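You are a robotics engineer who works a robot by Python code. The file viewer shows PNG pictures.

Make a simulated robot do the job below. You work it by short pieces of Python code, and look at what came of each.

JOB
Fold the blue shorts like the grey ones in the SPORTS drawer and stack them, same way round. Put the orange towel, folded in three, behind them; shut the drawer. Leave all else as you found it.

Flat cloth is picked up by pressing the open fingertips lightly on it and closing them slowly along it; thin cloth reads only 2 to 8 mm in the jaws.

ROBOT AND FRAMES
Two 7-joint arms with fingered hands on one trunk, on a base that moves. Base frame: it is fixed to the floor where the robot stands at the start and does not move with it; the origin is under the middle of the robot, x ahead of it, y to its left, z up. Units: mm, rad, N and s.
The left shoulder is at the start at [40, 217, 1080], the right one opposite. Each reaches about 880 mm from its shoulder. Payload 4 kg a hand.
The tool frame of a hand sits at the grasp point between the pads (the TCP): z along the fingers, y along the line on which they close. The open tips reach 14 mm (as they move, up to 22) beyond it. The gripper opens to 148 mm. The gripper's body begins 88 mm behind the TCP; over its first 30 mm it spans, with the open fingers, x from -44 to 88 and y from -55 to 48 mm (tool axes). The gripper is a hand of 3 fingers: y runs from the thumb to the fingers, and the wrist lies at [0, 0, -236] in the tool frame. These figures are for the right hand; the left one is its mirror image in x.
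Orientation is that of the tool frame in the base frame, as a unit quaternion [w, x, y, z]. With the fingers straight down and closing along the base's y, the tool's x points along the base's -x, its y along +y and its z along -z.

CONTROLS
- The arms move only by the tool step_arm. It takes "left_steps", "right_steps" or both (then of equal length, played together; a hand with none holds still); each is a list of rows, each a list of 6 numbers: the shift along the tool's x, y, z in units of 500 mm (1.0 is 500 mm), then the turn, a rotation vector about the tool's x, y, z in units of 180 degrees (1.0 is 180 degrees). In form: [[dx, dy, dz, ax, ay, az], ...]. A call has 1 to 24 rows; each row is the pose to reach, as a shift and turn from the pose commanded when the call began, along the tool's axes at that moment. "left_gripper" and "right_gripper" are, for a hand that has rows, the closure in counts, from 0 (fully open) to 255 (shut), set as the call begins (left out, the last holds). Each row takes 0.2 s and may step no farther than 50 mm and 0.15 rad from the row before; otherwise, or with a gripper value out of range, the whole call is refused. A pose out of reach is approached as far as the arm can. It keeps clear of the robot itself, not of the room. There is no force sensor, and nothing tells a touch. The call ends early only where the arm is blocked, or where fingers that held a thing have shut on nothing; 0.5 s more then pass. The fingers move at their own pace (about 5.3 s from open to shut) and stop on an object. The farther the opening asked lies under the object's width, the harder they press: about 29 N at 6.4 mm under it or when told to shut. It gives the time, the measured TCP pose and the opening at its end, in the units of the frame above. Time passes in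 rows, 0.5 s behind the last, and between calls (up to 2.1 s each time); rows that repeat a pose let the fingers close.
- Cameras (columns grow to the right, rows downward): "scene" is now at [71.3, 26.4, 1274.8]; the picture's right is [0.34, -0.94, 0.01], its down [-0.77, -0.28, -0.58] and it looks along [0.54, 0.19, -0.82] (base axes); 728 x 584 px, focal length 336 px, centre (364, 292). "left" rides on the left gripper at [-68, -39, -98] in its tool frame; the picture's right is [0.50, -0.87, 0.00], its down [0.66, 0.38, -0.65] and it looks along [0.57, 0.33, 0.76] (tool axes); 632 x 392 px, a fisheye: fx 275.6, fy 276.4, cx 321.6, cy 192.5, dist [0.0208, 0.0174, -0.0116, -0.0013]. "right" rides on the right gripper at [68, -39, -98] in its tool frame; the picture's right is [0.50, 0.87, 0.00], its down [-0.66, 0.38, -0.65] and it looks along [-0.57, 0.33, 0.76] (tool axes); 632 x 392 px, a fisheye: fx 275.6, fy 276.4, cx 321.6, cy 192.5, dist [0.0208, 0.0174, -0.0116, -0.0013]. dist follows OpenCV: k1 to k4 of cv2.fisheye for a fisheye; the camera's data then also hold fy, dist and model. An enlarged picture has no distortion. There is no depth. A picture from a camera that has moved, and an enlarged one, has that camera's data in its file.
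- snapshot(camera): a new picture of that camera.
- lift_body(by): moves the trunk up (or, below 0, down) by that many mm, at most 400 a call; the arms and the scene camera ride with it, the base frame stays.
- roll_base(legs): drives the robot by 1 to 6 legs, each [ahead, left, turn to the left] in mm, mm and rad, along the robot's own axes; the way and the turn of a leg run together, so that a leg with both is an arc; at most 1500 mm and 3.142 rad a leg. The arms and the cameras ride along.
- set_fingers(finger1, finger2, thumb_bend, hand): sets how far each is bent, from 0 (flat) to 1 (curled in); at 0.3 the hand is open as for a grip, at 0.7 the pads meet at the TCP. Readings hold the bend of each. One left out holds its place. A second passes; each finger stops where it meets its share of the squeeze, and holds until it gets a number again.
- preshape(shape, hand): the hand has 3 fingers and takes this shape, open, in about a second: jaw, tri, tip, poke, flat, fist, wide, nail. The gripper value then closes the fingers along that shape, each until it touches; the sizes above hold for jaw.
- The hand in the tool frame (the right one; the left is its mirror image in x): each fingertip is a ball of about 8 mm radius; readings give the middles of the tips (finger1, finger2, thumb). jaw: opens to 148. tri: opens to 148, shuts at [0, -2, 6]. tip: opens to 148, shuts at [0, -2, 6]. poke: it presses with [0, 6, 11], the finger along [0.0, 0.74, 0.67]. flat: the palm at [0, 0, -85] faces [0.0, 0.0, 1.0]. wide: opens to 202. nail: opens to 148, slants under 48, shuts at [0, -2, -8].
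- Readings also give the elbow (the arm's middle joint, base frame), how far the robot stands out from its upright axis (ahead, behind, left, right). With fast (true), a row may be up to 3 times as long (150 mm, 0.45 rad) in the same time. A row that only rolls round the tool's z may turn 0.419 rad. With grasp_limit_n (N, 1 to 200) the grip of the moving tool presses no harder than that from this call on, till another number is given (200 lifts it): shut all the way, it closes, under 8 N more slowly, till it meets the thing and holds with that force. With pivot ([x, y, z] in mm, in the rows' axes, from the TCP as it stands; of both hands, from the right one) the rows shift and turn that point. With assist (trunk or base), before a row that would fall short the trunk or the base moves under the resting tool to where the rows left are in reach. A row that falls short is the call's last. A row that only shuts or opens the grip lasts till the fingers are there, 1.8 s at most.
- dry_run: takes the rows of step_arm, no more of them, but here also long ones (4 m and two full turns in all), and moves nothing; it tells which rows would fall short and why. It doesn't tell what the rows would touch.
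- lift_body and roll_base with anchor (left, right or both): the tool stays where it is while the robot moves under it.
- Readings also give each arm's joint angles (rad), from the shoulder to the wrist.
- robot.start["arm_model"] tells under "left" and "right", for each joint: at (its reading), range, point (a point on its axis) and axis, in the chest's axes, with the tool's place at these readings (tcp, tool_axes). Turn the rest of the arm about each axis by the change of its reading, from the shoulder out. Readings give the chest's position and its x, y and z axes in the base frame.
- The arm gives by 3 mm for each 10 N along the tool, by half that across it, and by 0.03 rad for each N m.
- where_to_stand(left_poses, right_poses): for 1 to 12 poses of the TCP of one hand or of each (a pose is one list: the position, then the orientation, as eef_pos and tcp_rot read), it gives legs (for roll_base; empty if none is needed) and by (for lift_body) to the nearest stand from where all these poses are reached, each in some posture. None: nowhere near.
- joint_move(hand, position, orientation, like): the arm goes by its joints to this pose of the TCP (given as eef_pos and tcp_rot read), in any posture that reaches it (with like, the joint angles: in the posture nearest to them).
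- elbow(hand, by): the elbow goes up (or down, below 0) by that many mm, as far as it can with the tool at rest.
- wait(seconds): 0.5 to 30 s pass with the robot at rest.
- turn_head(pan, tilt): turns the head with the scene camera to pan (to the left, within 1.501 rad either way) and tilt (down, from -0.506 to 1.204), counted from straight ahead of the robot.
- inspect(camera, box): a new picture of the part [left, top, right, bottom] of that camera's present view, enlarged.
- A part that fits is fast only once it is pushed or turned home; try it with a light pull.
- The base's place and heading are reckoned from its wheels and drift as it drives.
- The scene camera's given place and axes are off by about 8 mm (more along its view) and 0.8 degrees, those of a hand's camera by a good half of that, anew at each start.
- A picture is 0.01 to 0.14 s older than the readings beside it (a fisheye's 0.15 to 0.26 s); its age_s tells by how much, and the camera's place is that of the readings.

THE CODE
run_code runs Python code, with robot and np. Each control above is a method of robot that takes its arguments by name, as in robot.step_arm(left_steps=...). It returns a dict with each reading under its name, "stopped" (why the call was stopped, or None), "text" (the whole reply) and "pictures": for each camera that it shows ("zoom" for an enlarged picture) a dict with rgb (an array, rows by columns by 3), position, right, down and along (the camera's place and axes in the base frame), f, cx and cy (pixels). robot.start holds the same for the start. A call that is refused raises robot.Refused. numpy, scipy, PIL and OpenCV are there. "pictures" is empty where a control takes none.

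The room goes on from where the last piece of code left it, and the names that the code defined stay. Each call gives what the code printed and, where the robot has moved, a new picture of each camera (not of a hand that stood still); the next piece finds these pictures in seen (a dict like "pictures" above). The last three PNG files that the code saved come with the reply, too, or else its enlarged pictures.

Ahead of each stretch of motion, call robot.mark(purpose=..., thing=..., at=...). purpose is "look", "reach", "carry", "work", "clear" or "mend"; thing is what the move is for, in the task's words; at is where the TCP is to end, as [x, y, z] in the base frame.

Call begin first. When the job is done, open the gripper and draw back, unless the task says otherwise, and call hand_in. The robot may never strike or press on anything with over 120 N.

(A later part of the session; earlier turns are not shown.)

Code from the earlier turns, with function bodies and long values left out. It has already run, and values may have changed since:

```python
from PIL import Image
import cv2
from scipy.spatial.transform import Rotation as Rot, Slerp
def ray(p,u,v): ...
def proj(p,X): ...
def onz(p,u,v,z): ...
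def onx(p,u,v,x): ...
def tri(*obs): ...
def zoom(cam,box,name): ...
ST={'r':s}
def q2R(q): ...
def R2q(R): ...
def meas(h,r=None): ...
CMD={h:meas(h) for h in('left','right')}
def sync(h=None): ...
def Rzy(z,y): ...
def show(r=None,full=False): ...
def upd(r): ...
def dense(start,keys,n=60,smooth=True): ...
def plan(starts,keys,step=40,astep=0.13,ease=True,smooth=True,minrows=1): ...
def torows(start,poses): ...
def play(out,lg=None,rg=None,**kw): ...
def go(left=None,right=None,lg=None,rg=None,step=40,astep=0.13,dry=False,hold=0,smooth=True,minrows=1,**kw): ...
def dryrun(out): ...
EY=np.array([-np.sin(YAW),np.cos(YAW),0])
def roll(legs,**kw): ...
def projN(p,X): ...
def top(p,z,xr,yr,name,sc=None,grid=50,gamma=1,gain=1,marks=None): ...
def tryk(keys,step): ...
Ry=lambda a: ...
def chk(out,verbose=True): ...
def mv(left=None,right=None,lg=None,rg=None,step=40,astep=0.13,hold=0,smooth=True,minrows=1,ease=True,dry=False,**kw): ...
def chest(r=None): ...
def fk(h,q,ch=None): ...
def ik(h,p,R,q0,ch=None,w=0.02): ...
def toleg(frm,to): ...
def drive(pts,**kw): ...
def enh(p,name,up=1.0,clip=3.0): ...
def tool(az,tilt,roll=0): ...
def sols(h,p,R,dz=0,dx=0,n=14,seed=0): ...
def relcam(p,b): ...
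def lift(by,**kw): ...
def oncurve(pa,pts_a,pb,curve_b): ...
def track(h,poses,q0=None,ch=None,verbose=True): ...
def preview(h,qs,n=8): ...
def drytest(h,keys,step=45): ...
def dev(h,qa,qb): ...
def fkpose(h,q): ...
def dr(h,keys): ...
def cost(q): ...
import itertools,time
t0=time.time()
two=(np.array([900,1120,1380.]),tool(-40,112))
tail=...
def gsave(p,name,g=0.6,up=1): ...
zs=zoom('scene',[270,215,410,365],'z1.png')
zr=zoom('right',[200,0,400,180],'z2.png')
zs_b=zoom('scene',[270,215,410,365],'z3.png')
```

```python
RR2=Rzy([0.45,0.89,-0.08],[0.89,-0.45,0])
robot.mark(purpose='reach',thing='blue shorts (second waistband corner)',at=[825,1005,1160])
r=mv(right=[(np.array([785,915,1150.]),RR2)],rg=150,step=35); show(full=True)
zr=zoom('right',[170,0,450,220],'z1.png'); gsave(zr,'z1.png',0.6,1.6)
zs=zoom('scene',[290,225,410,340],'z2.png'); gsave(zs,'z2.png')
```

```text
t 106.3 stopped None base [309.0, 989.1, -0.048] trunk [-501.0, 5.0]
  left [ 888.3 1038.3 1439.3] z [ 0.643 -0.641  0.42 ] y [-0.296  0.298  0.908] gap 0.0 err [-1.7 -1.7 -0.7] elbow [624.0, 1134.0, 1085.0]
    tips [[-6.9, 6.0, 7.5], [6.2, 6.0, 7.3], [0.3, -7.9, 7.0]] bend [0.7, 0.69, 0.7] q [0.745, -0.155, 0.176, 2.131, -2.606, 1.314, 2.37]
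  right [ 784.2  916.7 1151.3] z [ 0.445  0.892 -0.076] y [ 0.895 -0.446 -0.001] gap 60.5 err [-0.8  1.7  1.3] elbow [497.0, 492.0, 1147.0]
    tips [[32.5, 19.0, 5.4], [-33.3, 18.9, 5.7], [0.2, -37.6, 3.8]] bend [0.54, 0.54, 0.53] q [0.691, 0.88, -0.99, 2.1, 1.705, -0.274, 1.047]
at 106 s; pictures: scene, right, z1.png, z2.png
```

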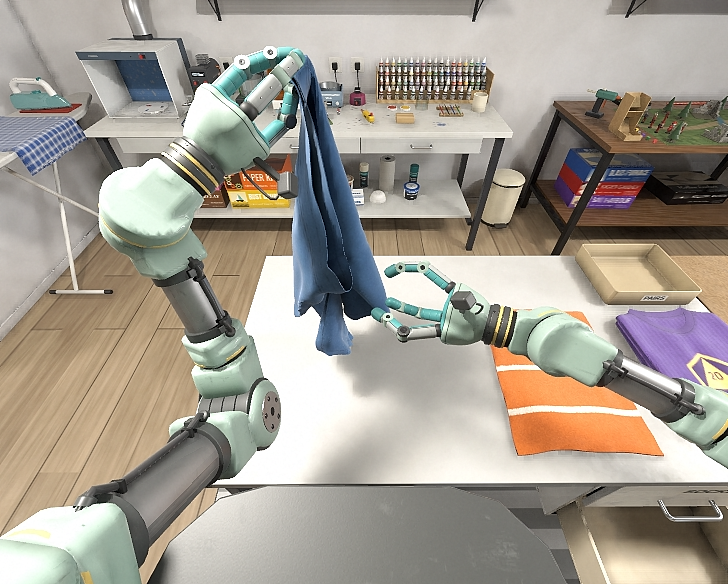

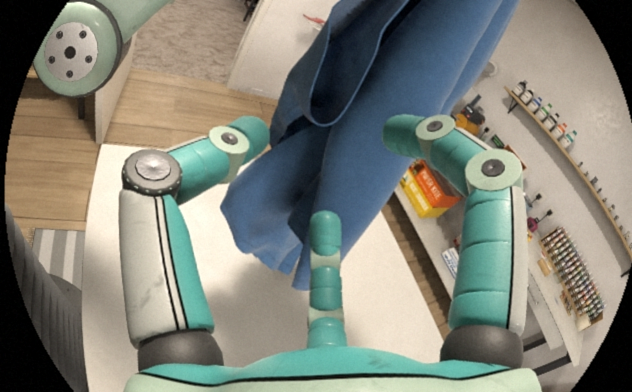

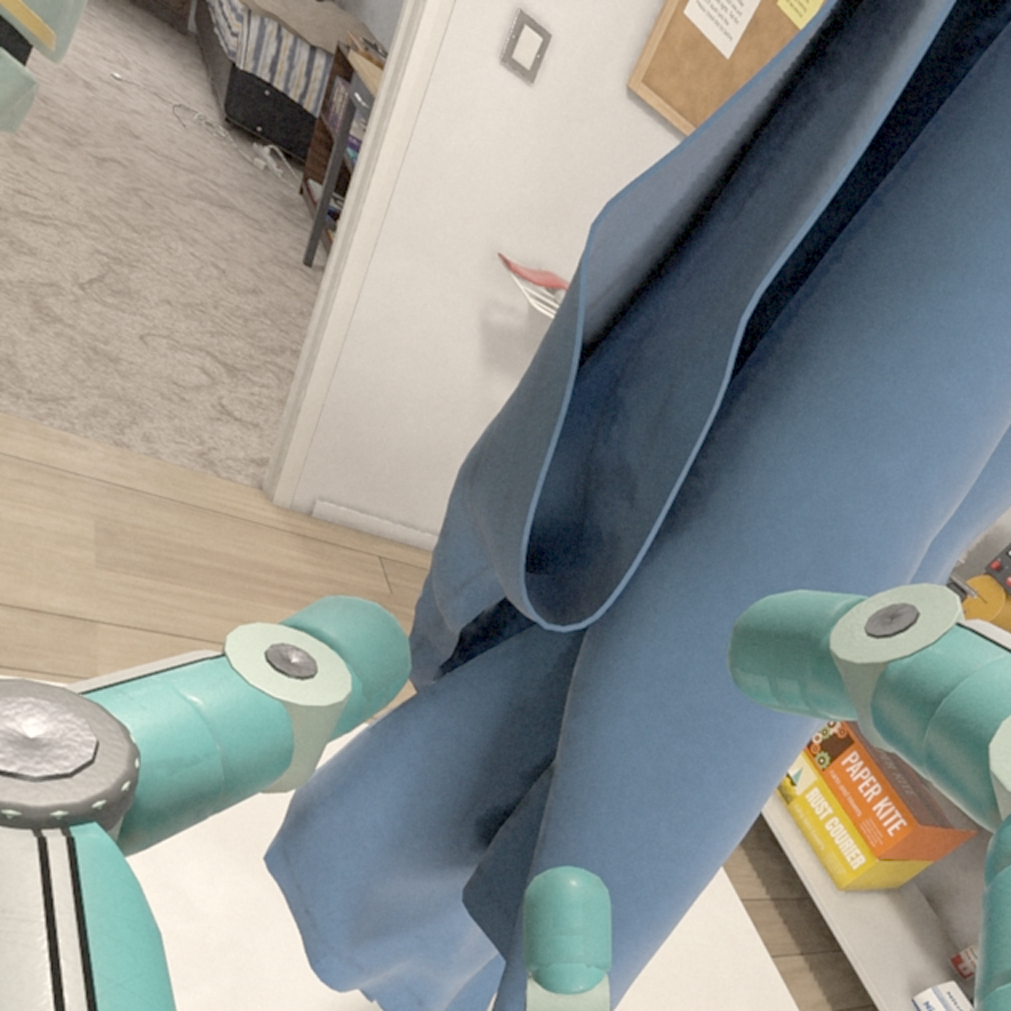

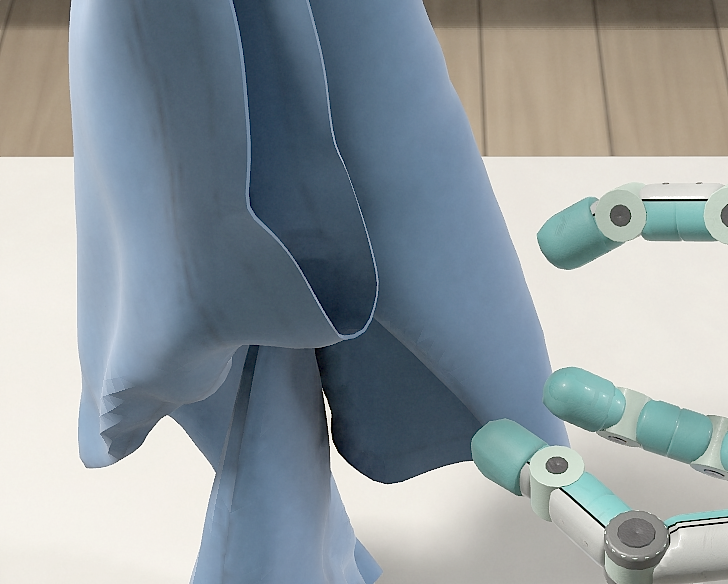

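```python
print('W2',tri((zs,345,338),(zr,553/1.6,628/1.6)))
print('kinkL',tri((zs,250,208),(zr,597/1.6,222/1.6)),'kinkR',tri((zs,335,148),(zr,742/1.6,322/1.6)))
print('near layer'); A=oncurve(zr,np.array([(527,590),(535,500),(570,390),(582,290),(700,125),(825,5)])/1.6,zs,[(343,338),(318,300),(290,252),(250,208),(247,110),(238,30),(234,0)])
print('far layer'); B=oncurve(zr,np.array([(600,615),(660,525),(720,400),(800,230),(900,95)])/1.6,zs,[(360,333),(377,290),(368,235),(335,148),(325,70),(310,0)])
print('leg seam'); oncurve(zr,np.array([(587,630),(565,720),(545,830),(735,370),(830,230)])/1.6,zs,[(330,150),(350,260),(374,318),(420,370),(478,425),(520,470)])
```

```text
W2 (array([ 822.446,  986.483, 1131.474]), [3.3, 3.3])
kinkL (array([ 799.577, 1011.795, 1207.999]), [0.9, 0.9]) kinkR (array([ 822.365,  986.517, 1210.39 ]), [0.7, 0.7])
near layer
[329.375 368.75 ] [ 814.  990. 1140.] [0.0, 0.0]
[334.375 312.5  ] [ 807.  994. 1160.] [0.0, 0.0]
[356.25 243.75] [ 806. 1002. 1182.] [0.1, 0.1]
[363.75 181.25] [ 802. 1009. 1198.] [0.0, 0.0]
[437.5    78.125] [ 810. 1011. 1230.] [0.1, 0.1]
[515.625   3.125] [ 822. 1012. 1253.] [0.1, 0.1]
far layer
[375.    384.375] [ 826.  976. 1147.] [0.0, 0.0]
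[412.5   328.125] [ 829.  979. 1171.] [0.1, 0.1]
[450. 250.] [ 828.  985. 1198.] [0.1, 0.1]
[500.   143.75] [ 824.  988. 1227.] [0.1, 0.1]
[562.5    59.375] [ 829.  991. 1249.] [0.0, 0.0]
leg seam
[366.875 393.75 ] [ 829.  980. 1140.] [0.1, 0.1]
[353.125 450.   ] [ 834.  972. 1115.] [0.1, 0.1]
[340.625 518.75 ] [ 840.  957. 1085.] [0.1, 0.1]
[459.375 231.25 ] [ 830.  988. 1203.] [0.3, 0.3]
[518.75 143.75] [ 817.  983. 1224.] [9.1, 9.1]
at 106 s; pictures: none, as the robot has not moved
```

```python
RR3=Rzy([0.48,0.87,0.0],[0.87,-0.48,0])
g2=np.array([834,996,1168.])
r=mv(right=[(g2-RR3.apply([0,0,45]),RR3),(g2,RR3)],rg=130,step=[20,14]); show(full=True)
zs=zoom('scene',[290,225,410,340],'z2.png'); gsave(zs,'z2.png')
```

```text
t 108.9 stopped None base [309.0, 989.1, -0.048] trunk [-501.0, 5.0]
  left [ 888.3 1038.8 1439.3] z [ 0.642 -0.641  0.421] y [-0.296  0.299  0.907] gap 0.0 err [-1.7 -1.2 -0.7] elbow [624.0, 1134.0, 1085.0]
    tips [[-6.9, 6.0, 7.5], [6.2, 6.0, 7.3], [0.3, -7.9, 7.0]] bend [0.7, 0.69, 0.7] q [0.745, -0.155, 0.176, 2.131, -2.606, 1.316, 2.37]
  right [ 833.   997.3 1169.3] z [0.481 0.876 0.001] y [ 0.876 -0.481  0.001] gap 71.8 err [-1.   1.3  1.3] elbow [549.0, 577.0, 1099.0]
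    tips [[37.7, 21.5, 6.2], [-37.7, 21.1, 6.0], [0.2, -44.7, 6.0]] bend [0.51, 0.51, 0.5] q [0.705, 0.576, -0.927, 1.969, 1.239, -0.358, 1.45]
at 109 s; pictures: scene, right, z2.png
```

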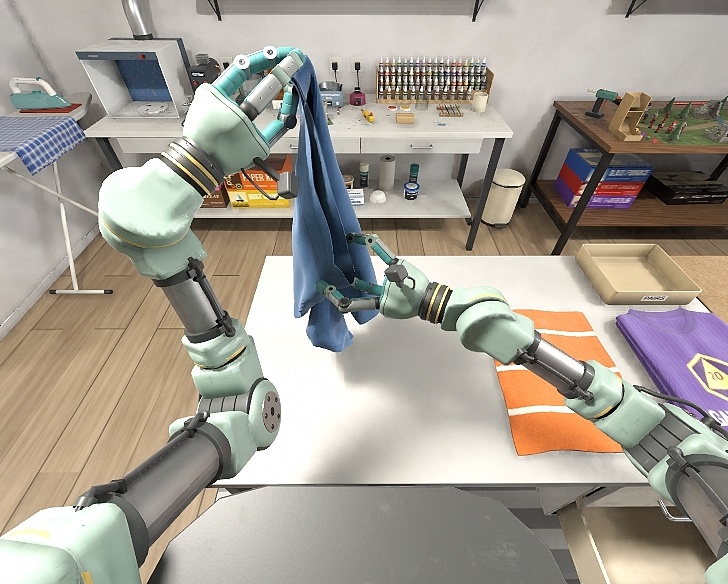

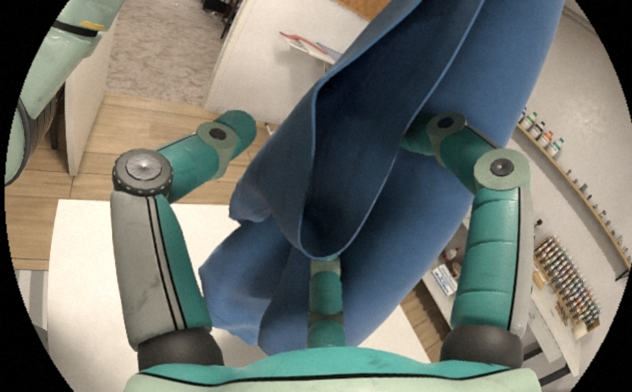

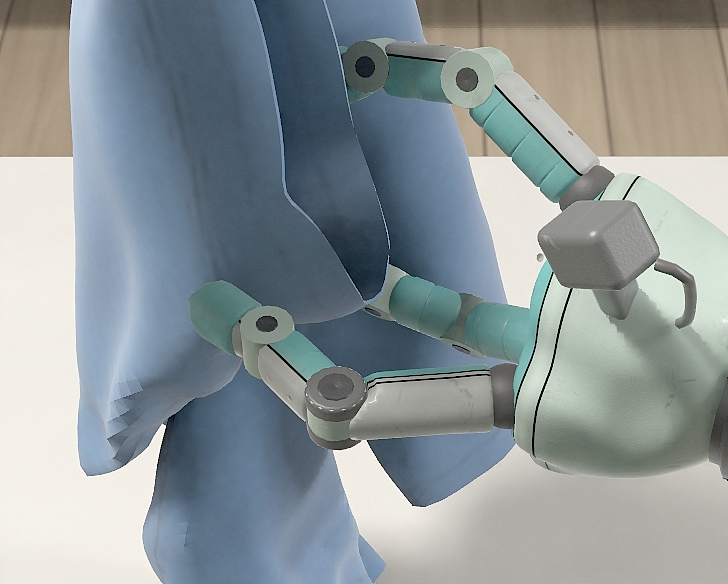

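```python
r=mv(right=[(g2+[-2,0,0],RR3)],rg=255,minrows=12); show(full=True)
zs=zoom('scene',[290,225,410,340],'z2.png'); gsave(zs,'z2.png')
```

```text
t 115.9 stopped None base [309.0, 989.1, -0.048] trunk [-501.0, 5.0]
  left [ 888.2 1038.8 1439.2] z [ 0.642 -0.641  0.421] y [-0.296  0.299  0.907] gap 0.0 err [-1.8 -1.2 -0.8] elbow [623.0, 1134.0, 1085.0]
    tips [[-6.9, 6.0, 7.5], [6.2, 6.0, 7.3], [0.3, -7.9, 7.0]] bend [0.7, 0.69, 0.7] q [0.745, -0.155, 0.176, 2.133, -2.606, 1.316, 2.37]
  right [ 831.8  997.1 1169.4] z [0.48  0.877 0.   ] y [ 0.877 -0.48   0.002] gap 0.0 err [-0.2  1.1  1.4] elbow [548.0, 576.0, 1099.0]
    tips [[4.6, 5.4, 8.3], [-4.3, 3.8, 6.2], [0.3, -9.6, 7.2]] bend [0.7, 0.7, 0.7] q [0.702, 0.576, -0.923, 1.974, 1.234, -0.361, 1.454]
at 116 s; pictures: scene, right, z2.png
```

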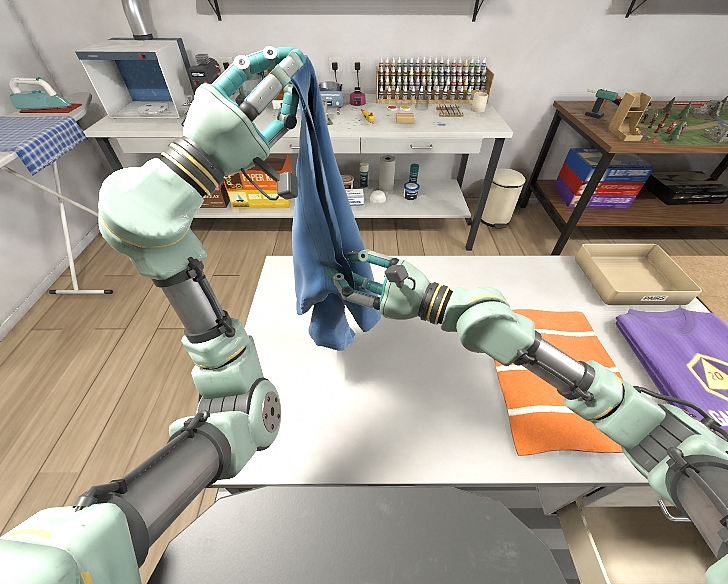

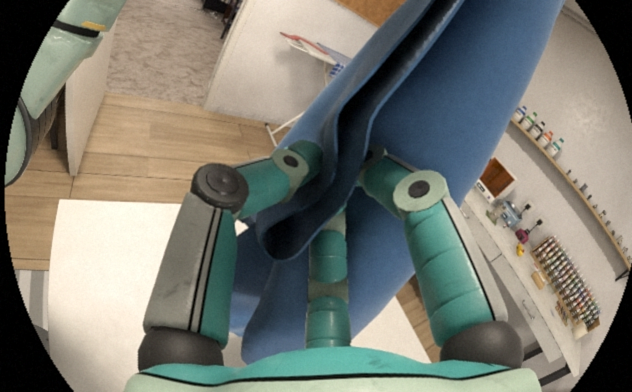

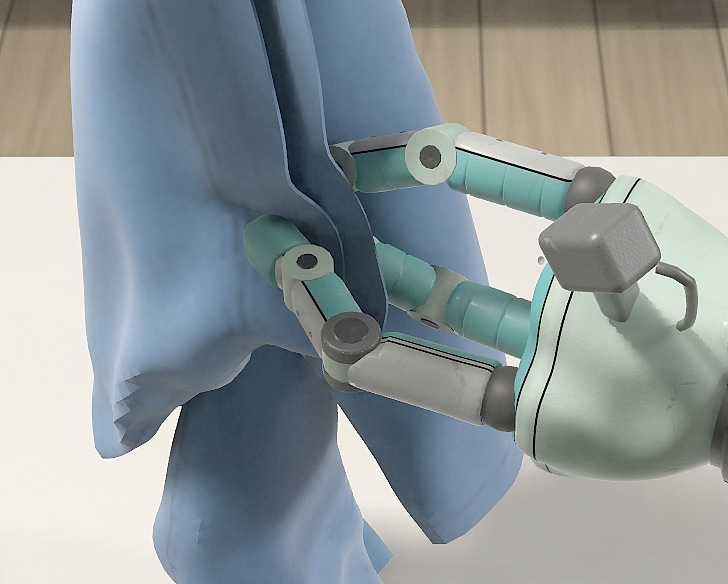

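```python
pl,Rl=CMD['left']; pr,Rr=CMD['right']
L2=(np.array([905,1115,1380.]),tool(-38,112)); R2_=(np.array([892,838,1380.]),tool(25,85))
kl=[];kr=[]
Sl=Slerp([0,1],Rot.concatenate([Rl,L2[1]])); Sr=Slerp([0,1],Rot.concatenate([Rr,R2_[1]]))
for t in (0.25,0.5,0.75,1.0):
    a=pl+(L2[0]-pl)*t; d0=(pr-pl);d1=R2_[0]-L2[0]; d=d0*(1-t)+d1*t; d*=(277 if t==1 else 268)/np.linalg.norm(d)
    kl.append((a,Sl(t))); kr.append((a+d,Sr(t)))
robot.mark(purpose='work',thing='blue shorts (spread by the waistband)',at=[892,838,1380])
r=mv(left=kl,right=kr,step=28); show(full=True)
zs=zoom('scene',[200,60,540,380],'z2.png'); gsave(zs,'z2.png',0.7)
```

```text
t 119.6 stopped None base [309.0, 989.1, -0.048] trunk [-501.0, 5.0]
  left [ 903.5 1113.4 1380.7] z [ 0.727 -0.574  0.376] y [-0.297  0.231  0.927] gap 0.0 err [-1.5 -1.6  0.7] elbow [596.0, 1177.0, 1052.0]
    tips [[-6.9, 6.0, 7.5], [6.2, 6.0, 7.3], [0.3, -7.9, 7.0]] bend [0.7, 0.69, 0.7] q [0.628, -0.052, 0.297, 2.128, -2.499, 1.288, 2.274]
  right [ 891.7  839.1 1381.2] z [ 0.903  0.421 -0.086] y [0.078 0.036 0.996] gap 0.0 err [-0.3  0.8  1.2] elbow [591.0, 511.0, 1263.0]
    tips [[4.6, 5.4, 8.3], [-4.3, 3.8, 6.2], [0.3, -9.6, 7.2]] bend [0.7, 0.7, 0.7] q [1.25, 0.785, -0.88, 2.241, 0.88, -1.241, 1.269]
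at 120 s; pictures: scene, right, left, z2.png
```

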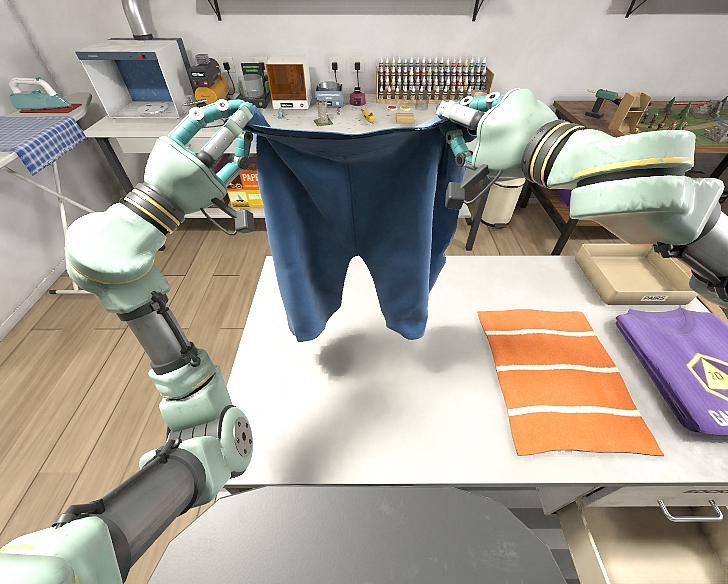

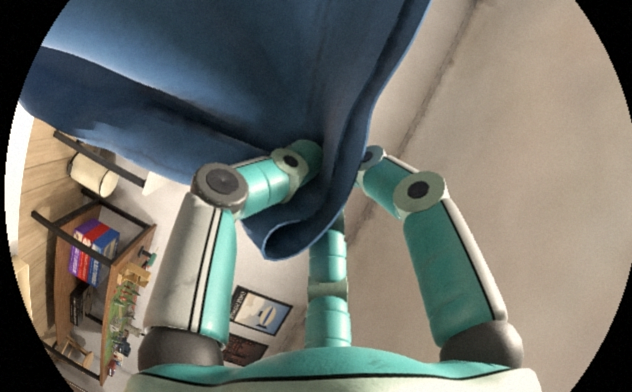

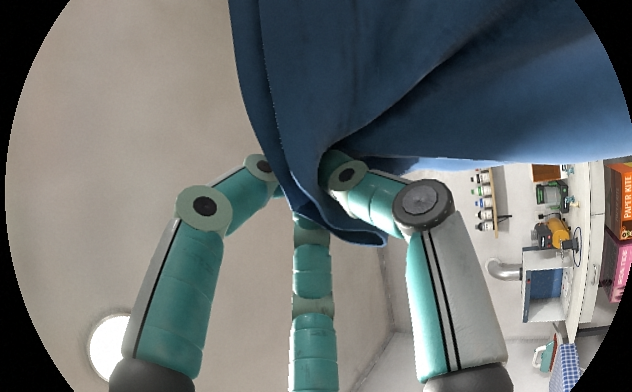

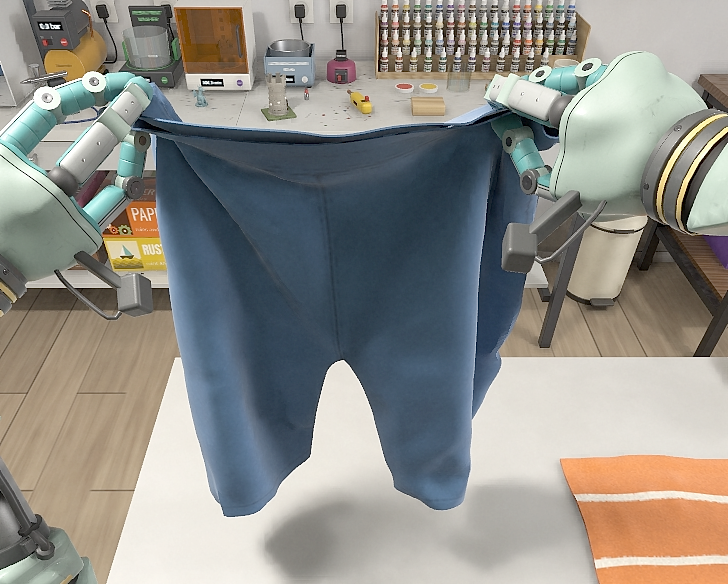

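```python
for n,q in [('band mid',(325,133)),('line',(325,185)),('crotch',(340,360)),('hemL',(240,516)),('inL',(311,455)),('inR',(395,487)),('hemR',(440,510))]:
    print(n,[onx(zs,*q,x).round(0) for x in (880,900,920)])
S12=zs
print(ST['r']['chest position'],ST['r']['chest axes'])
def yc(x): return 962-0.048*(x-900)
def both(x,z,Rl,Rr,w=280,dy=0):
    c=np.array([x,yc(x)+dy,z]); return (c+EY*w/2,Rl),(c-EY*w/2,Rr)
def dr2(seq):
    r=robot.dry_run(left_steps=torows(CMD['left'],[a for a,b in seq]),right_steps=torows(CMD['right'],[b for a,b in seq]))
    return [l[:170] for l in r['text'].split('\n') if 'fingertips at' not in l]
for ti,x,z in itertools.product((118,124,130),(1040,1070),(1340,1390)):
    seq=[both(x-60,z,tool(-42,ti),tool(15,90),dy=25),both(x,z,tool(-3,ti),tool(8,92),dy=45),both(x+20,z-20,tool(18,ti-14),tool(3,90),dy=45),both(1120,1290,tool(0,85),tool(-3,85),dy=10),both(880,1040,tool(-3,55),tool(-3,55)),both(660,825,tool(-8,30),tool(3,30))]
    print(ti,x,z,dr2(seq))
```

```text
band mid [array([ 880.,  974., 1367.]), array([ 900.,  974., 1360.]), array([ 920.,  973., 1352.])]
line [array([ 880.,  975., 1329.]), array([ 900.,  975., 1319.]), array([ 920.,  975., 1310.])]
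crotch [array([ 880.,  966., 1154.]), array([ 900.,  966., 1137.]), array([ 920.,  965., 1120.])]
hemL [array([ 880., 1096.,  904.]), array([ 900., 1102.,  876.]), array([ 920., 1107.,  848.])]
inL [array([ 880., 1002., 1015.]), array([ 900., 1003.,  992.]), array([ 920., 1004.,  969.])]
inR [array([880., 903., 950.]), array([900., 900., 924.]), array([920., 896., 898.])]
hemR [array([880., 842., 898.]), array([900., 837., 870.]), array([920., 831., 842.])]
[314.4, 983.2, 1336.1] [[0.9987, -0.051, -0.0045], [0.051, 0.9987, 0.0007], [0.0045, -0.001, 1.0]]
118 1040 1340 ["left hand would fall short: row 3, 4, 5, 6 (row 3: the arm would meet the robot's body; short by 25.0 mm and 0.401 rad; another posture of the arm reaches the last pose; "]
118 1040 1390 ["left hand would fall short: row 2, 3, 4, 5, 6 (row 2: the arm would meet the robot's body; short by 5.0 mm and 0.052 rad; another posture of the arm reaches the last pose"]
118 1070 1340 ["left hand would fall short: row 3, 4, 5, 6 (row 3: the arm would meet the robot's body; short by 22.0 mm and 0.349 rad; another posture of the arm reaches the last pose; "]
118 1070 1390 ["left hand would fall short: row 3, 4, 5, 6 (row 3: the arm would meet the robot's body; short by 28.0 mm and 0.436 rad; another posture of the arm reaches the last pose; "]
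124 1040 1340 ['every row is in reach']
124 1040 1390 ['every row is in reach']
124 1070 1340 ['every row is in reach']
124 1070 1390 ['every row is in reach']
130 1040 1340 ["left hand would fall short: row 3 (row 3: the arm would meet the robot's body; short by 13.0 mm and 0.209 rad; another posture of the arm reaches the last pose; with assi"]
130 1040 1390 ['every row is in reach']
130 1070 1340 ["left hand would fall short: row 3, 4 (row 3: the arm would meet the robot's body; short by 22.0 mm and 0.349 rad; another posture of the arm reaches the last pose; with a"]
130 1070 1390 ["left hand would fall short: row 5 (row 5: the arm would meet the robot's body; short by 8.0 mm and 0.017 rad; another posture of the arm reaches the last pose; with assis"]
at 123 s; pictures: scene
```

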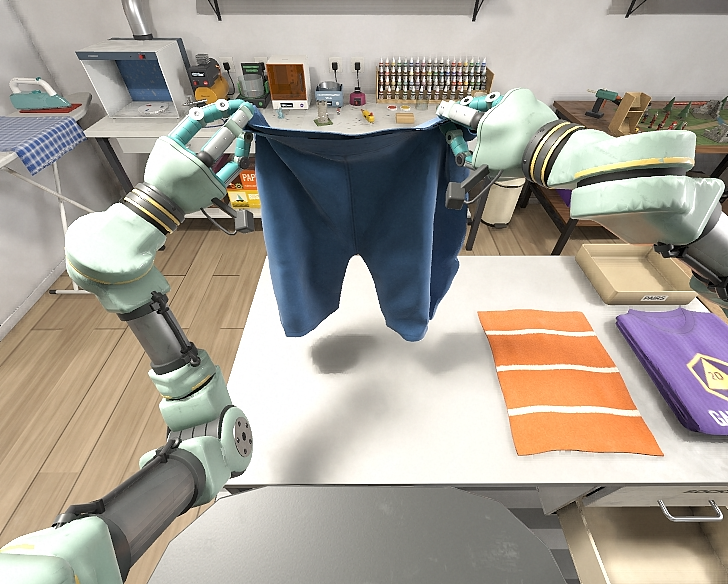

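```python
def mv2(seq,**kw): return mv(left=[a for a,b in seq],right=[b for a,b in seq],**kw)
ti,x,z=124,1055,1365
seq=[both(x-60,z,tool(-42,ti),tool(15,90),dy=25),both(x,z,tool(-3,ti),tool(8,92),dy=45),both(x+20,z-10,tool(18,ti-14),tool(3,90),dy=45),both(1135,1320,tool(-3,88),tool(-3,88),dy=10)]
tail2=[both(880,1030,tool(-3,55),tool(-3,55)),both(660,825,tool(-8,30),tool(3,30))]
print(dr2(seq+tail2))
ok=mv2(seq,dry=True,step=30)
if ok:
    robot.mark(purpose='work',thing='blue shorts (lay flat)',at=[1135,820,1320])
    r=mv2(seq,step=30); show(full=True)
```

```text
['every row is in reach']
17 rows: ['every row is in reach']
t 131.1 stopped None base [309.0, 989.1, -0.048] trunk [-501.0, 5.0]
  left [1140.6 1100.6 1320.3] z [ 0.998 -0.049 -0.035] y [ 0.035 -0.002  0.999] gap 0.0 err [-1.1  0.   0.3] elbow [693.0, 1235.0, 1182.0]
    tips [[-5.7, 6.7, 6.0], [6.2, 6.0, 7.3], [0.3, -7.9, 7.0]] bend [0.7, 0.69, 0.7] q [1.077, 0.188, -0.527, 1.335, 0.154, -0.988, 0.887]
  right [1127.7  822.7 1321.8] z [ 0.998 -0.052 -0.034] y [ 0.034 -0.005  0.999] gap 0.0 err [-0.6  1.8  1.8] elbow [678.0, 674.0, 1231.0]
    tips [[4.6, 5.4, 8.3], [-4.3, 3.8, 6.2], [0.3, -9.6, 7.2]] bend [0.7, 0.7, 0.7] q [1.241, 0.271, -0.925, 1.297, 0.175, -1.058, 1.306]
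at 131 s; pictures: scene, right, left
```

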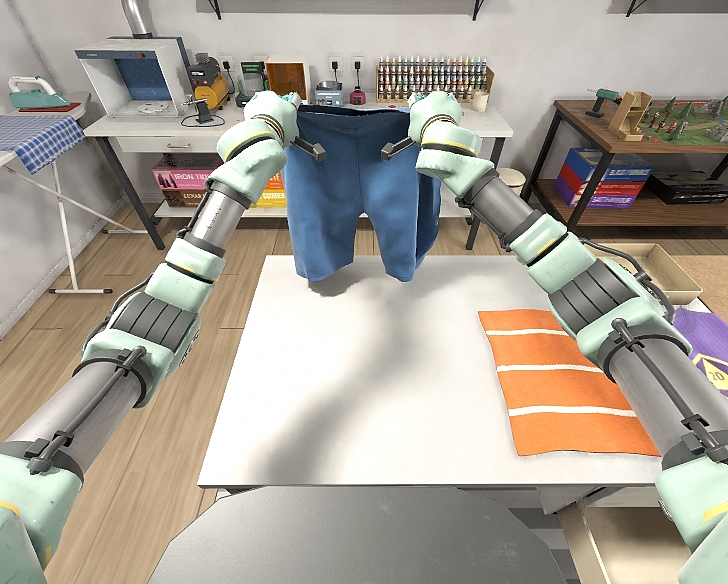

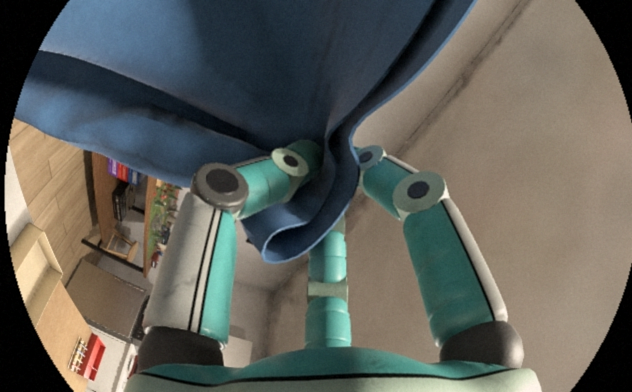

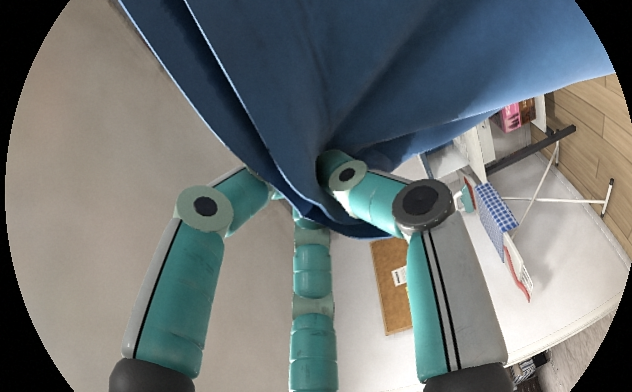

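```python
seq=[both(1085,1268,tool(-3,82),tool(-3,82),w=283,dy=5),both(990,1175,tool(-3,70),tool(-3,70),w=284),both(865,1040,tool(-3,52),tool(-3,52),w=284),both(745,905,tool(-5,35),tool(0,35),w=284),both(645,828,tool(-10,22),tool(4,22),w=284)]
robot.mark(purpose='work',thing='blue shorts (lay flat)',at=[float(v) for v in seq[-1][1][0]])
r=mv2(seq,step=33); show(full=True)
zs=zoom('scene',[190,250,540,520],'z2.png'); gsave(zs,'z2.png',0.8)
top(seen['scene'],803,(560,1240),(600,1320),'z1.png')
```

```text
t 137.4 stopped None base [309.0, 989.1, -0.048] trunk [-501.0, 5.0]
  left [ 650.2 1116.2  829.1] z [ 0.373 -0.063 -0.926] y [ 0.912 -0.158  0.379] gap 0.0 err [-1.6  0.1  1.1] elbow [340.0, 1290.0, 976.0]
    tips [[-5.7, 6.7, 6.0], [6.2, 4.6, 6.4], [0.3, -7.9, 7.0]] bend [0.7, 0.7, 0.7] q [-0.143, 0.288, -0.482, 2.187, 0.634, -1.906, 1.056]
  right [638.6 833.5 828.8] z [ 0.373  0.028 -0.928] y [0.925 0.064 0.374] gap 0.0 err [0.4 1.1 0.8] elbow [409.0, 586.0, 1019.0]
    tips [[3.4, 4.9, 8.0], [-4.3, 3.8, 6.2], [0.3, -9.6, 7.2]] bend [0.7, 0.7, 0.7] q [0.206, 0.572, -1.021, 2.169, 0.745, -1.871, 1.599]
at 137 s; pictures: scene, right, left, z2.png, z1.png
```

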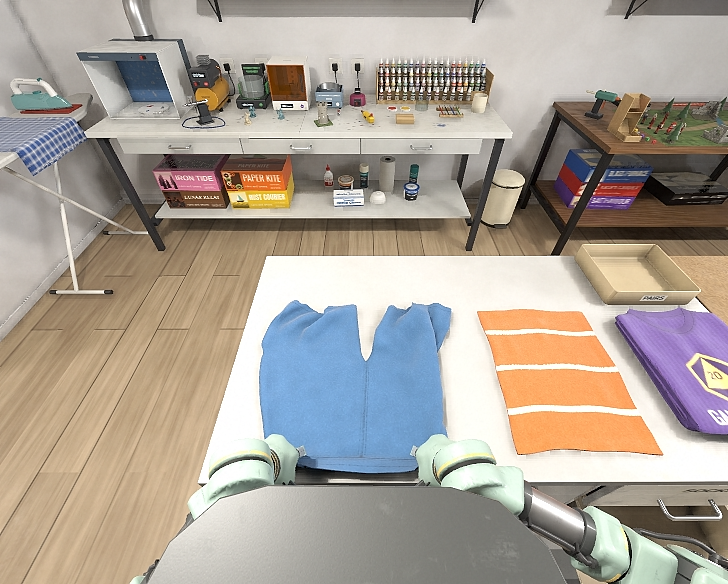

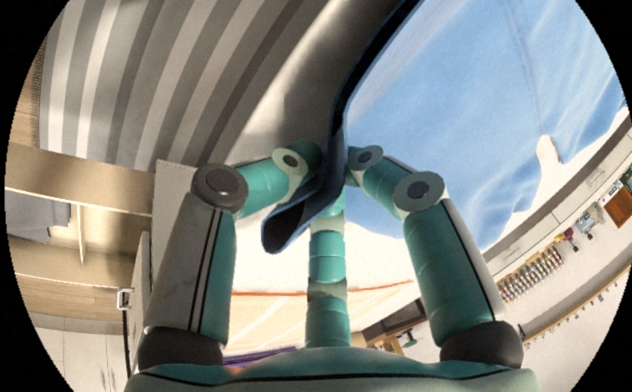

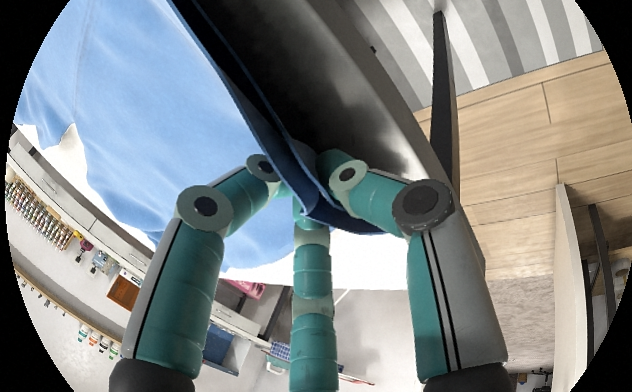

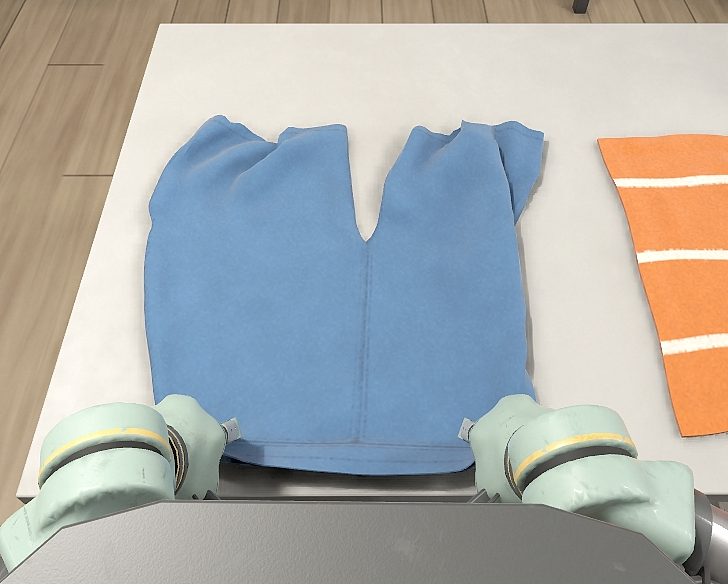

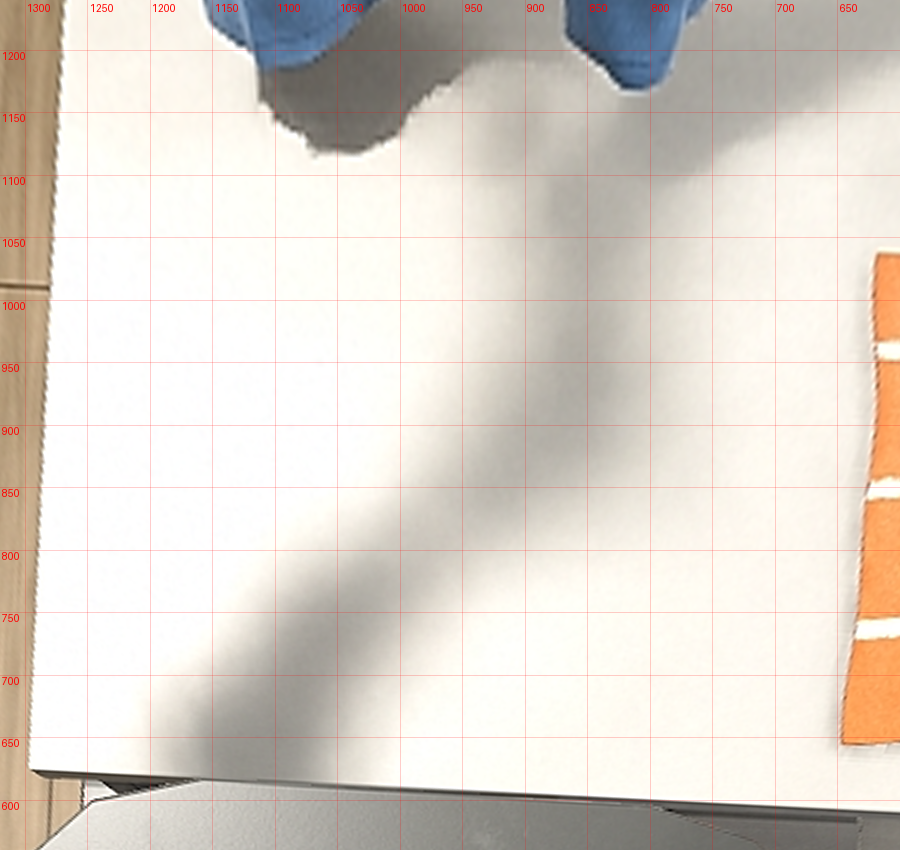

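```python
P13=seen['scene'];R13=seen['right'];L13=seen['left']
zS=zs
top(zS,805,(580,1160),(640,1300),'z1.png')
zA=zoom('scene',[250,285,375,385],'z2.png'); gsave(zA,'z2.png',0.9)
zB=zoom('scene',[355,285,470,385],'z3.png'); gsave(zB,'z3.png',0.9)
```

```text
at 137 s; pictures: z1.png, z2.png, z3.png
```

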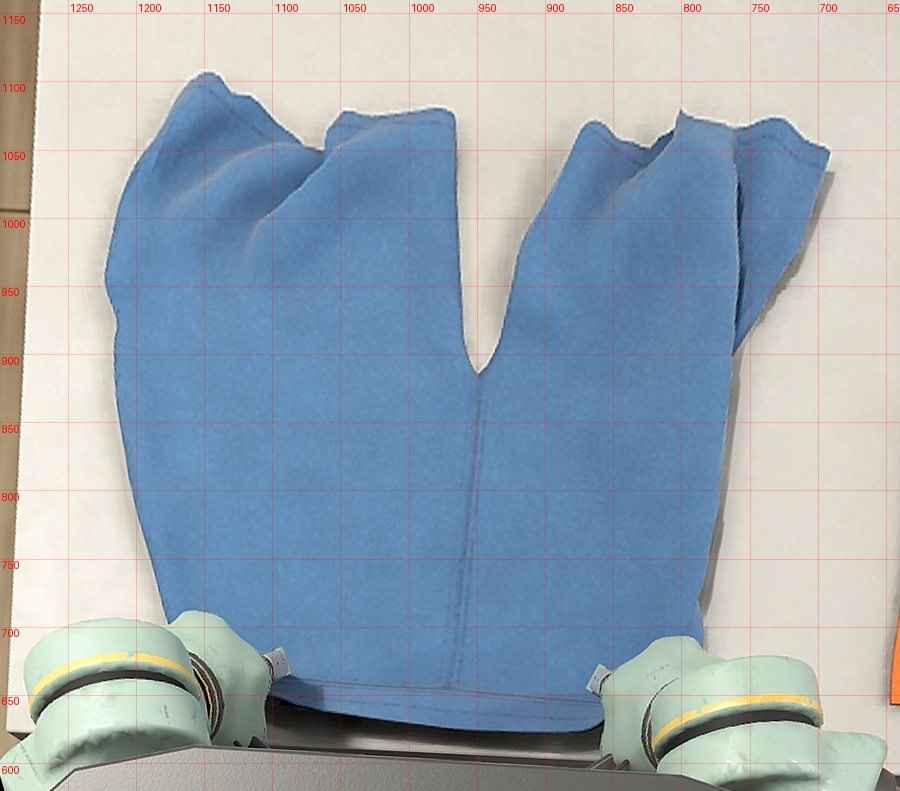

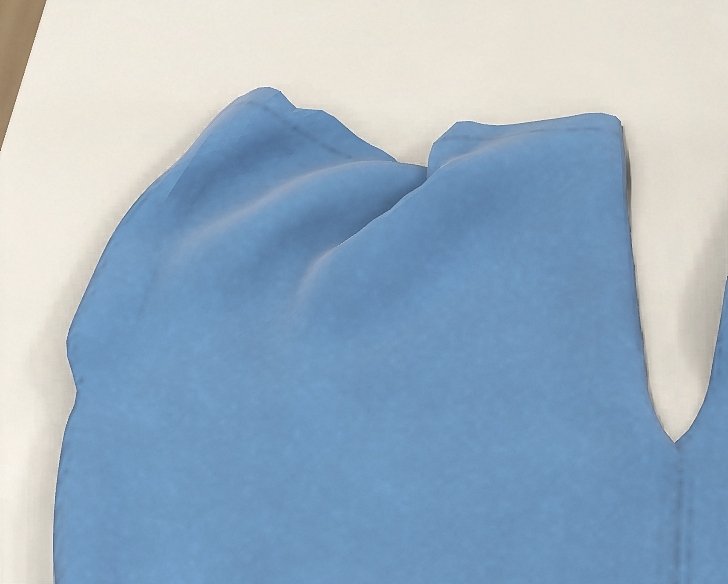

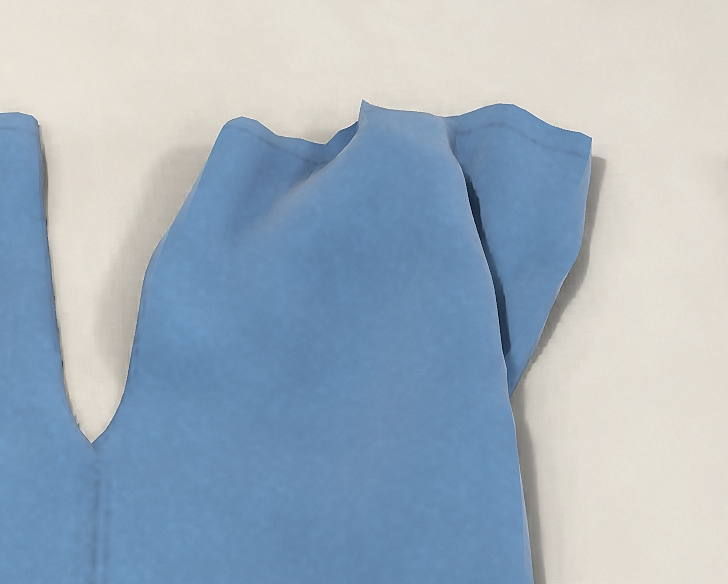

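```python
TZ=797.
def lowpair(h,c_rad):
    # middle of the two low fingertips (tool frame) for tips at radius c_rad
    sx=-1 if h=='right' else 1
    return np.array([sx*c_rad*0.866/2,(-c_rad+c_rad*0.5)/2,6.])
def pinchpose(h,mid,az,tilt,rad=27,dz=0):
    R=tool(az,tilt,60 if h=='right' else -60)
    return np.array([mid[0],mid[1],TZ+8+dz])-R.apply(lowpair(h,rad)),R
gH2,RH2=pinchpose('right',(988,722),-18,35,dz=2)
print(gH2,[ (gH2+RH2.apply(t)).round(0) for t in ([23,13.5,6],[-23,13.5,6],[0,-27,6],[68,-39,-98],[0,0,-236])])
pr,Rr=CMD['right']
keys=[(pr+[-4,-3,55],Rr),(np.array([800,770,930.]),tool(-8,28,25)),(gH2+[-15,0,65],RH2)]
mv(right=keys+[(gH2,RH2)],dry=True)
robot.mark(purpose='clear',thing='blue shorts (right waistband corner)',at=[float(v) for v in keys[0][0]])
r=mv(right=[(pr+[0,0,-2],Rr)],rg=190); print(r['right_fingertips'])
robot.mark(purpose='reach',thing='blue shorts (right side seam)',at=[float(v) for v in gH2])
r=mv(right=keys,step=[25,45,40]); show(full=True)
zS2=zoom('scene',[220,250,540,500],'z2.png'); top(zS2,805,(580,1160),(600,1260),'z1.png')
```

```text
[995.244 719.646 819.658] [array([1019.,  712.,  830.]), array([981., 700., 807.]), array([995., 744., 807.]), array([993., 792., 923.]), array([ 867.,  761., 1013.])]
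15 rows: ['every row is in reach']
[[22.4, 12.1, 6.0], [-21.9, 12.7, 6.3], [-0.1, -26.8, 6.2]]
!! stopped in row 5 (right hand): the held thing left the tool; the commanded pose is now the measured one time_s: 140.2
left_eef_pos: [650.3, 1116.1, 830.1]
left_tcp_rot: [0.147, 0.751, 0.632, 0.125]
left_finger_gap: 0.0
left_shape: jaw
left_bend: [0.7, 0.7, 0.7]
left_fingertips: [[-5.7, 6.7, 6.0], [6.2, 4.6, 6.4], [0.3, -7.9, 7.0]]
left_joint angles: [-0.143, 0.284, -0.48, 2.19, 0.637, -1.915, 1.058]
left_elbow: [340.0, 1289.0, 975.0]
right_eef_pos: [656.0, 821.1, 902.4]
right_tcp_rot: [0.134, 0.723, 0.659, 0.156]
right_finger_gap: 36.1
right_shape: jaw
right_bend: [0.6, 0.6, 0.6]
right_fingertips: [[23.3, 13.1, 6.1], [-22.4, 13.1, 6.3], [-0.1, -26.8, 6.2]]
right_joint angles: [0.243, 0.543, -0.8
t 140.2 stopped stopped in row 5 (right hand): the held thing left the tool; the commanded pose is now the measured one base [309.0, 989.1, -0.048] trunk [-500.0, 5.0]
  left [ 650.3 1116.1  830.1] z [ 0.373 -0.063 -0.926] y [ 0.912 -0.158  0.379] gap 0.0 err [-1.5  0.   2.1] elbow [340.0, 1289.0, 975.0]
  right [656.  821.1 902.4] z [ 0.402  0.012 -0.915] y [ 0.912 -0.095  0.4  ] gap 36.1 err [-324.2  101.5   17.7] elbow [425.0, 592.0, 1020.0]
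Traceback (most recent call last):
  File "code73", line 18, in <module>
    r=mv(right=keys,step=[25,45,40]); show(full=True)
  File "code26", line 15, in mv
    return play(out,lg,rg,**kw)
  File "code6", line 70, in play
    raise RuntimeError('move fell short')
RuntimeError: move fell short
at 140 s; pictures: scene, right
```

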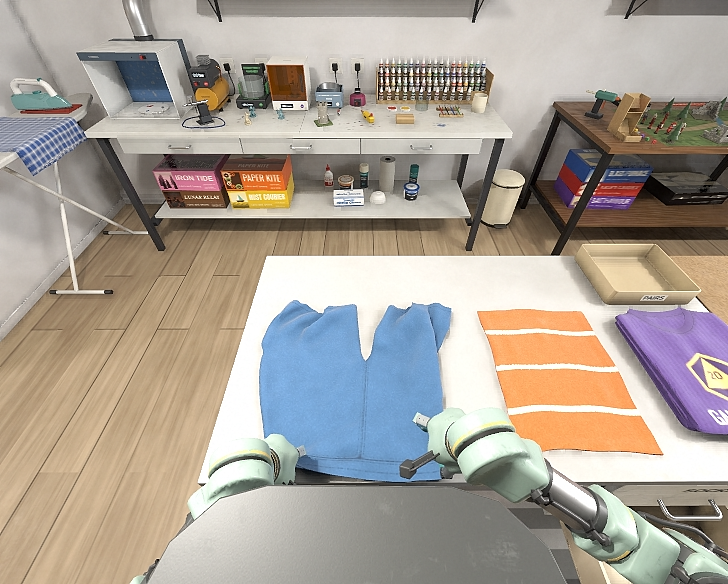

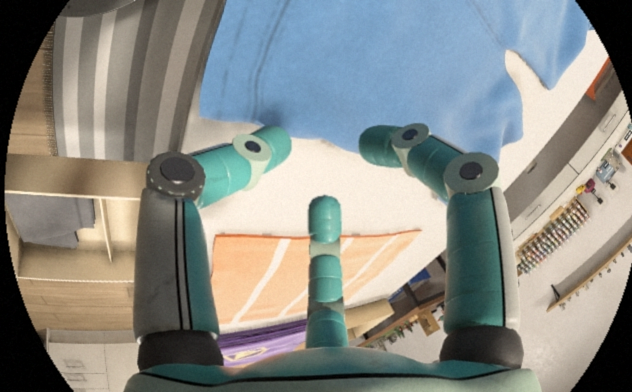

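```python
robot.mark(purpose='reach',thing='blue shorts (right side seam)',at=[float(v) for v in gH2])
r=mv(right=keys[1:],step=[45,40]); show(full=True)
zS2=zoom('scene',[220,250,540,500],'z2.png'); top(zS2,805,(580,1160),(600,1260),'z1.png')
```

```text
t 142.9 stopped None base [309.0, 989.1, -0.048] trunk [-500.0, 5.0]
  left [ 650.3 1116.2  830.3] z [ 0.372 -0.064 -0.926] y [ 0.912 -0.158  0.377] gap 0.0 err [-1.5  0.1  2.3] elbow [339.0, 1290.0, 976.0]
    tips [[-5.7, 6.7, 6.0], [6.2, 4.6, 6.4], [0.3, -7.9, 7.0]] bend [0.7, 0.7, 0.7] q [-0.145, 0.286, -0.48, 2.194, 0.634, -1.913, 1.058]
  right [980.5 719.7 883.5] z [ 0.544 -0.179 -0.82 ] y [ 0.122 -0.95   0.288] gap 36.1 err [ 0.3  0.1 -1.2] elbow [580.0, 686.0, 1068.0]
    tips [[23.3, 13.1, 6.1], [-22.4, 13.1, 6.3], [-0.1, -26.8, 6.2]] bend [0.6, 0.6, 0.6] q [0.682, 0.229, -0.539, 1.164, 0.522, -1.419, 2.149]
at 143 s; pictures: scene, right, z2.png, z1.png
```

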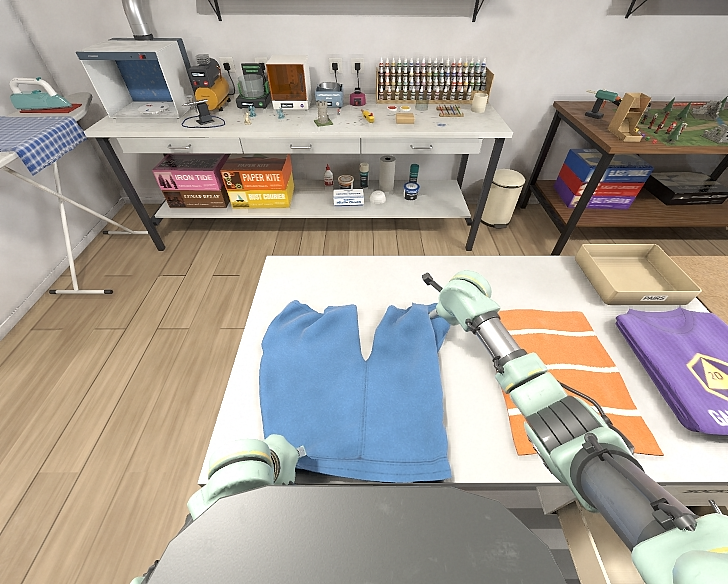

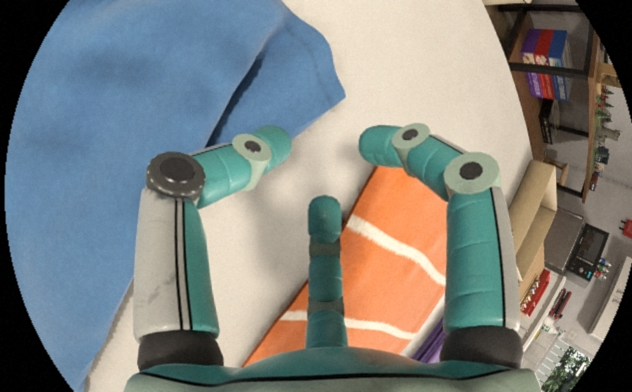

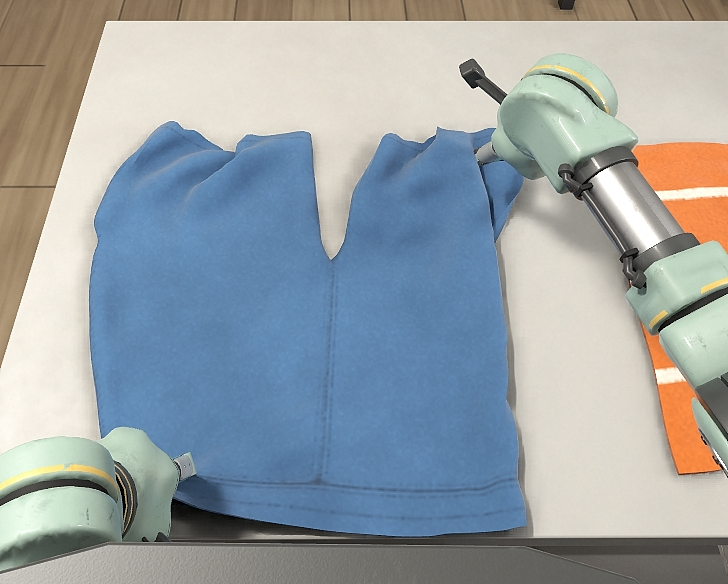

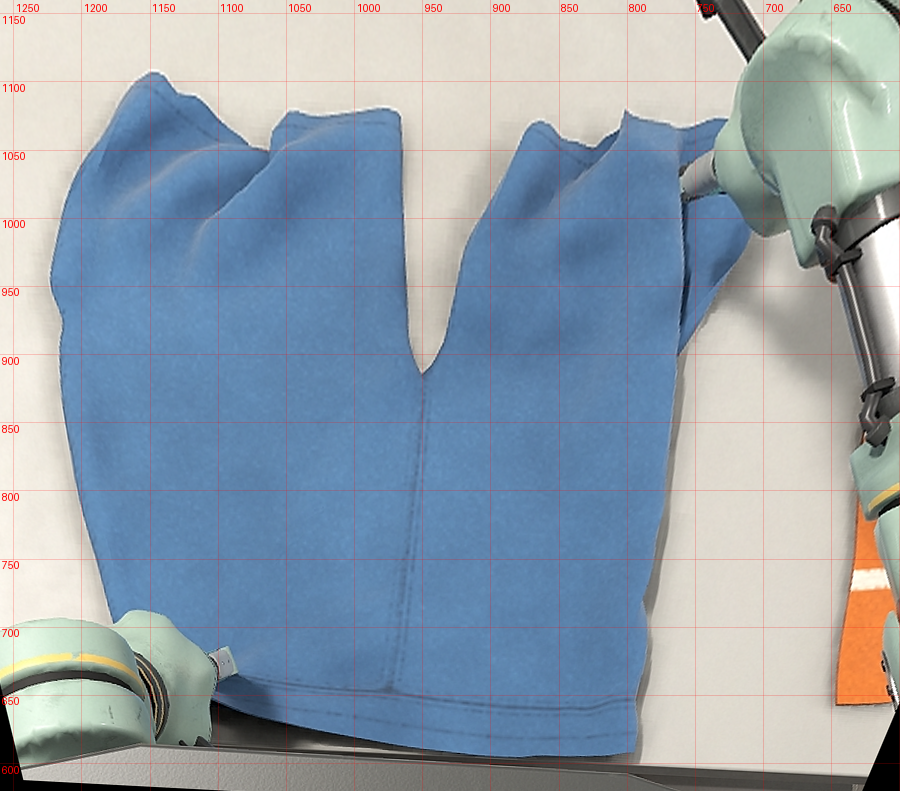

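```python
R14=seen['right']
print('H2',tri((R14,346,97),(zB,592,137)))
print('flap root',tri((R14,192,187),(zB,511,402)))
print('ripple',tri((R14,281,3),(zB,445,118)))
top(R14,808,(880,1100),(620,840),'z1.png',grid=20,marks=[(981,700),(995,744)])
zr=zoom('right',[180,0,400,200],'z2.png'); gsave(zr,'z2.png',0.8)
```

```text
H2 (array([1045.614,  691.076,  809.617]), [1.5, 1.5])
flap root (array([924.068, 746.649, 762.641]), [3.6, 3.6])
ripple (array([1068.369,  765.436,  803.828]), [4.9, 4.9])
at 143 s; pictures: z1.png, z2.png
```

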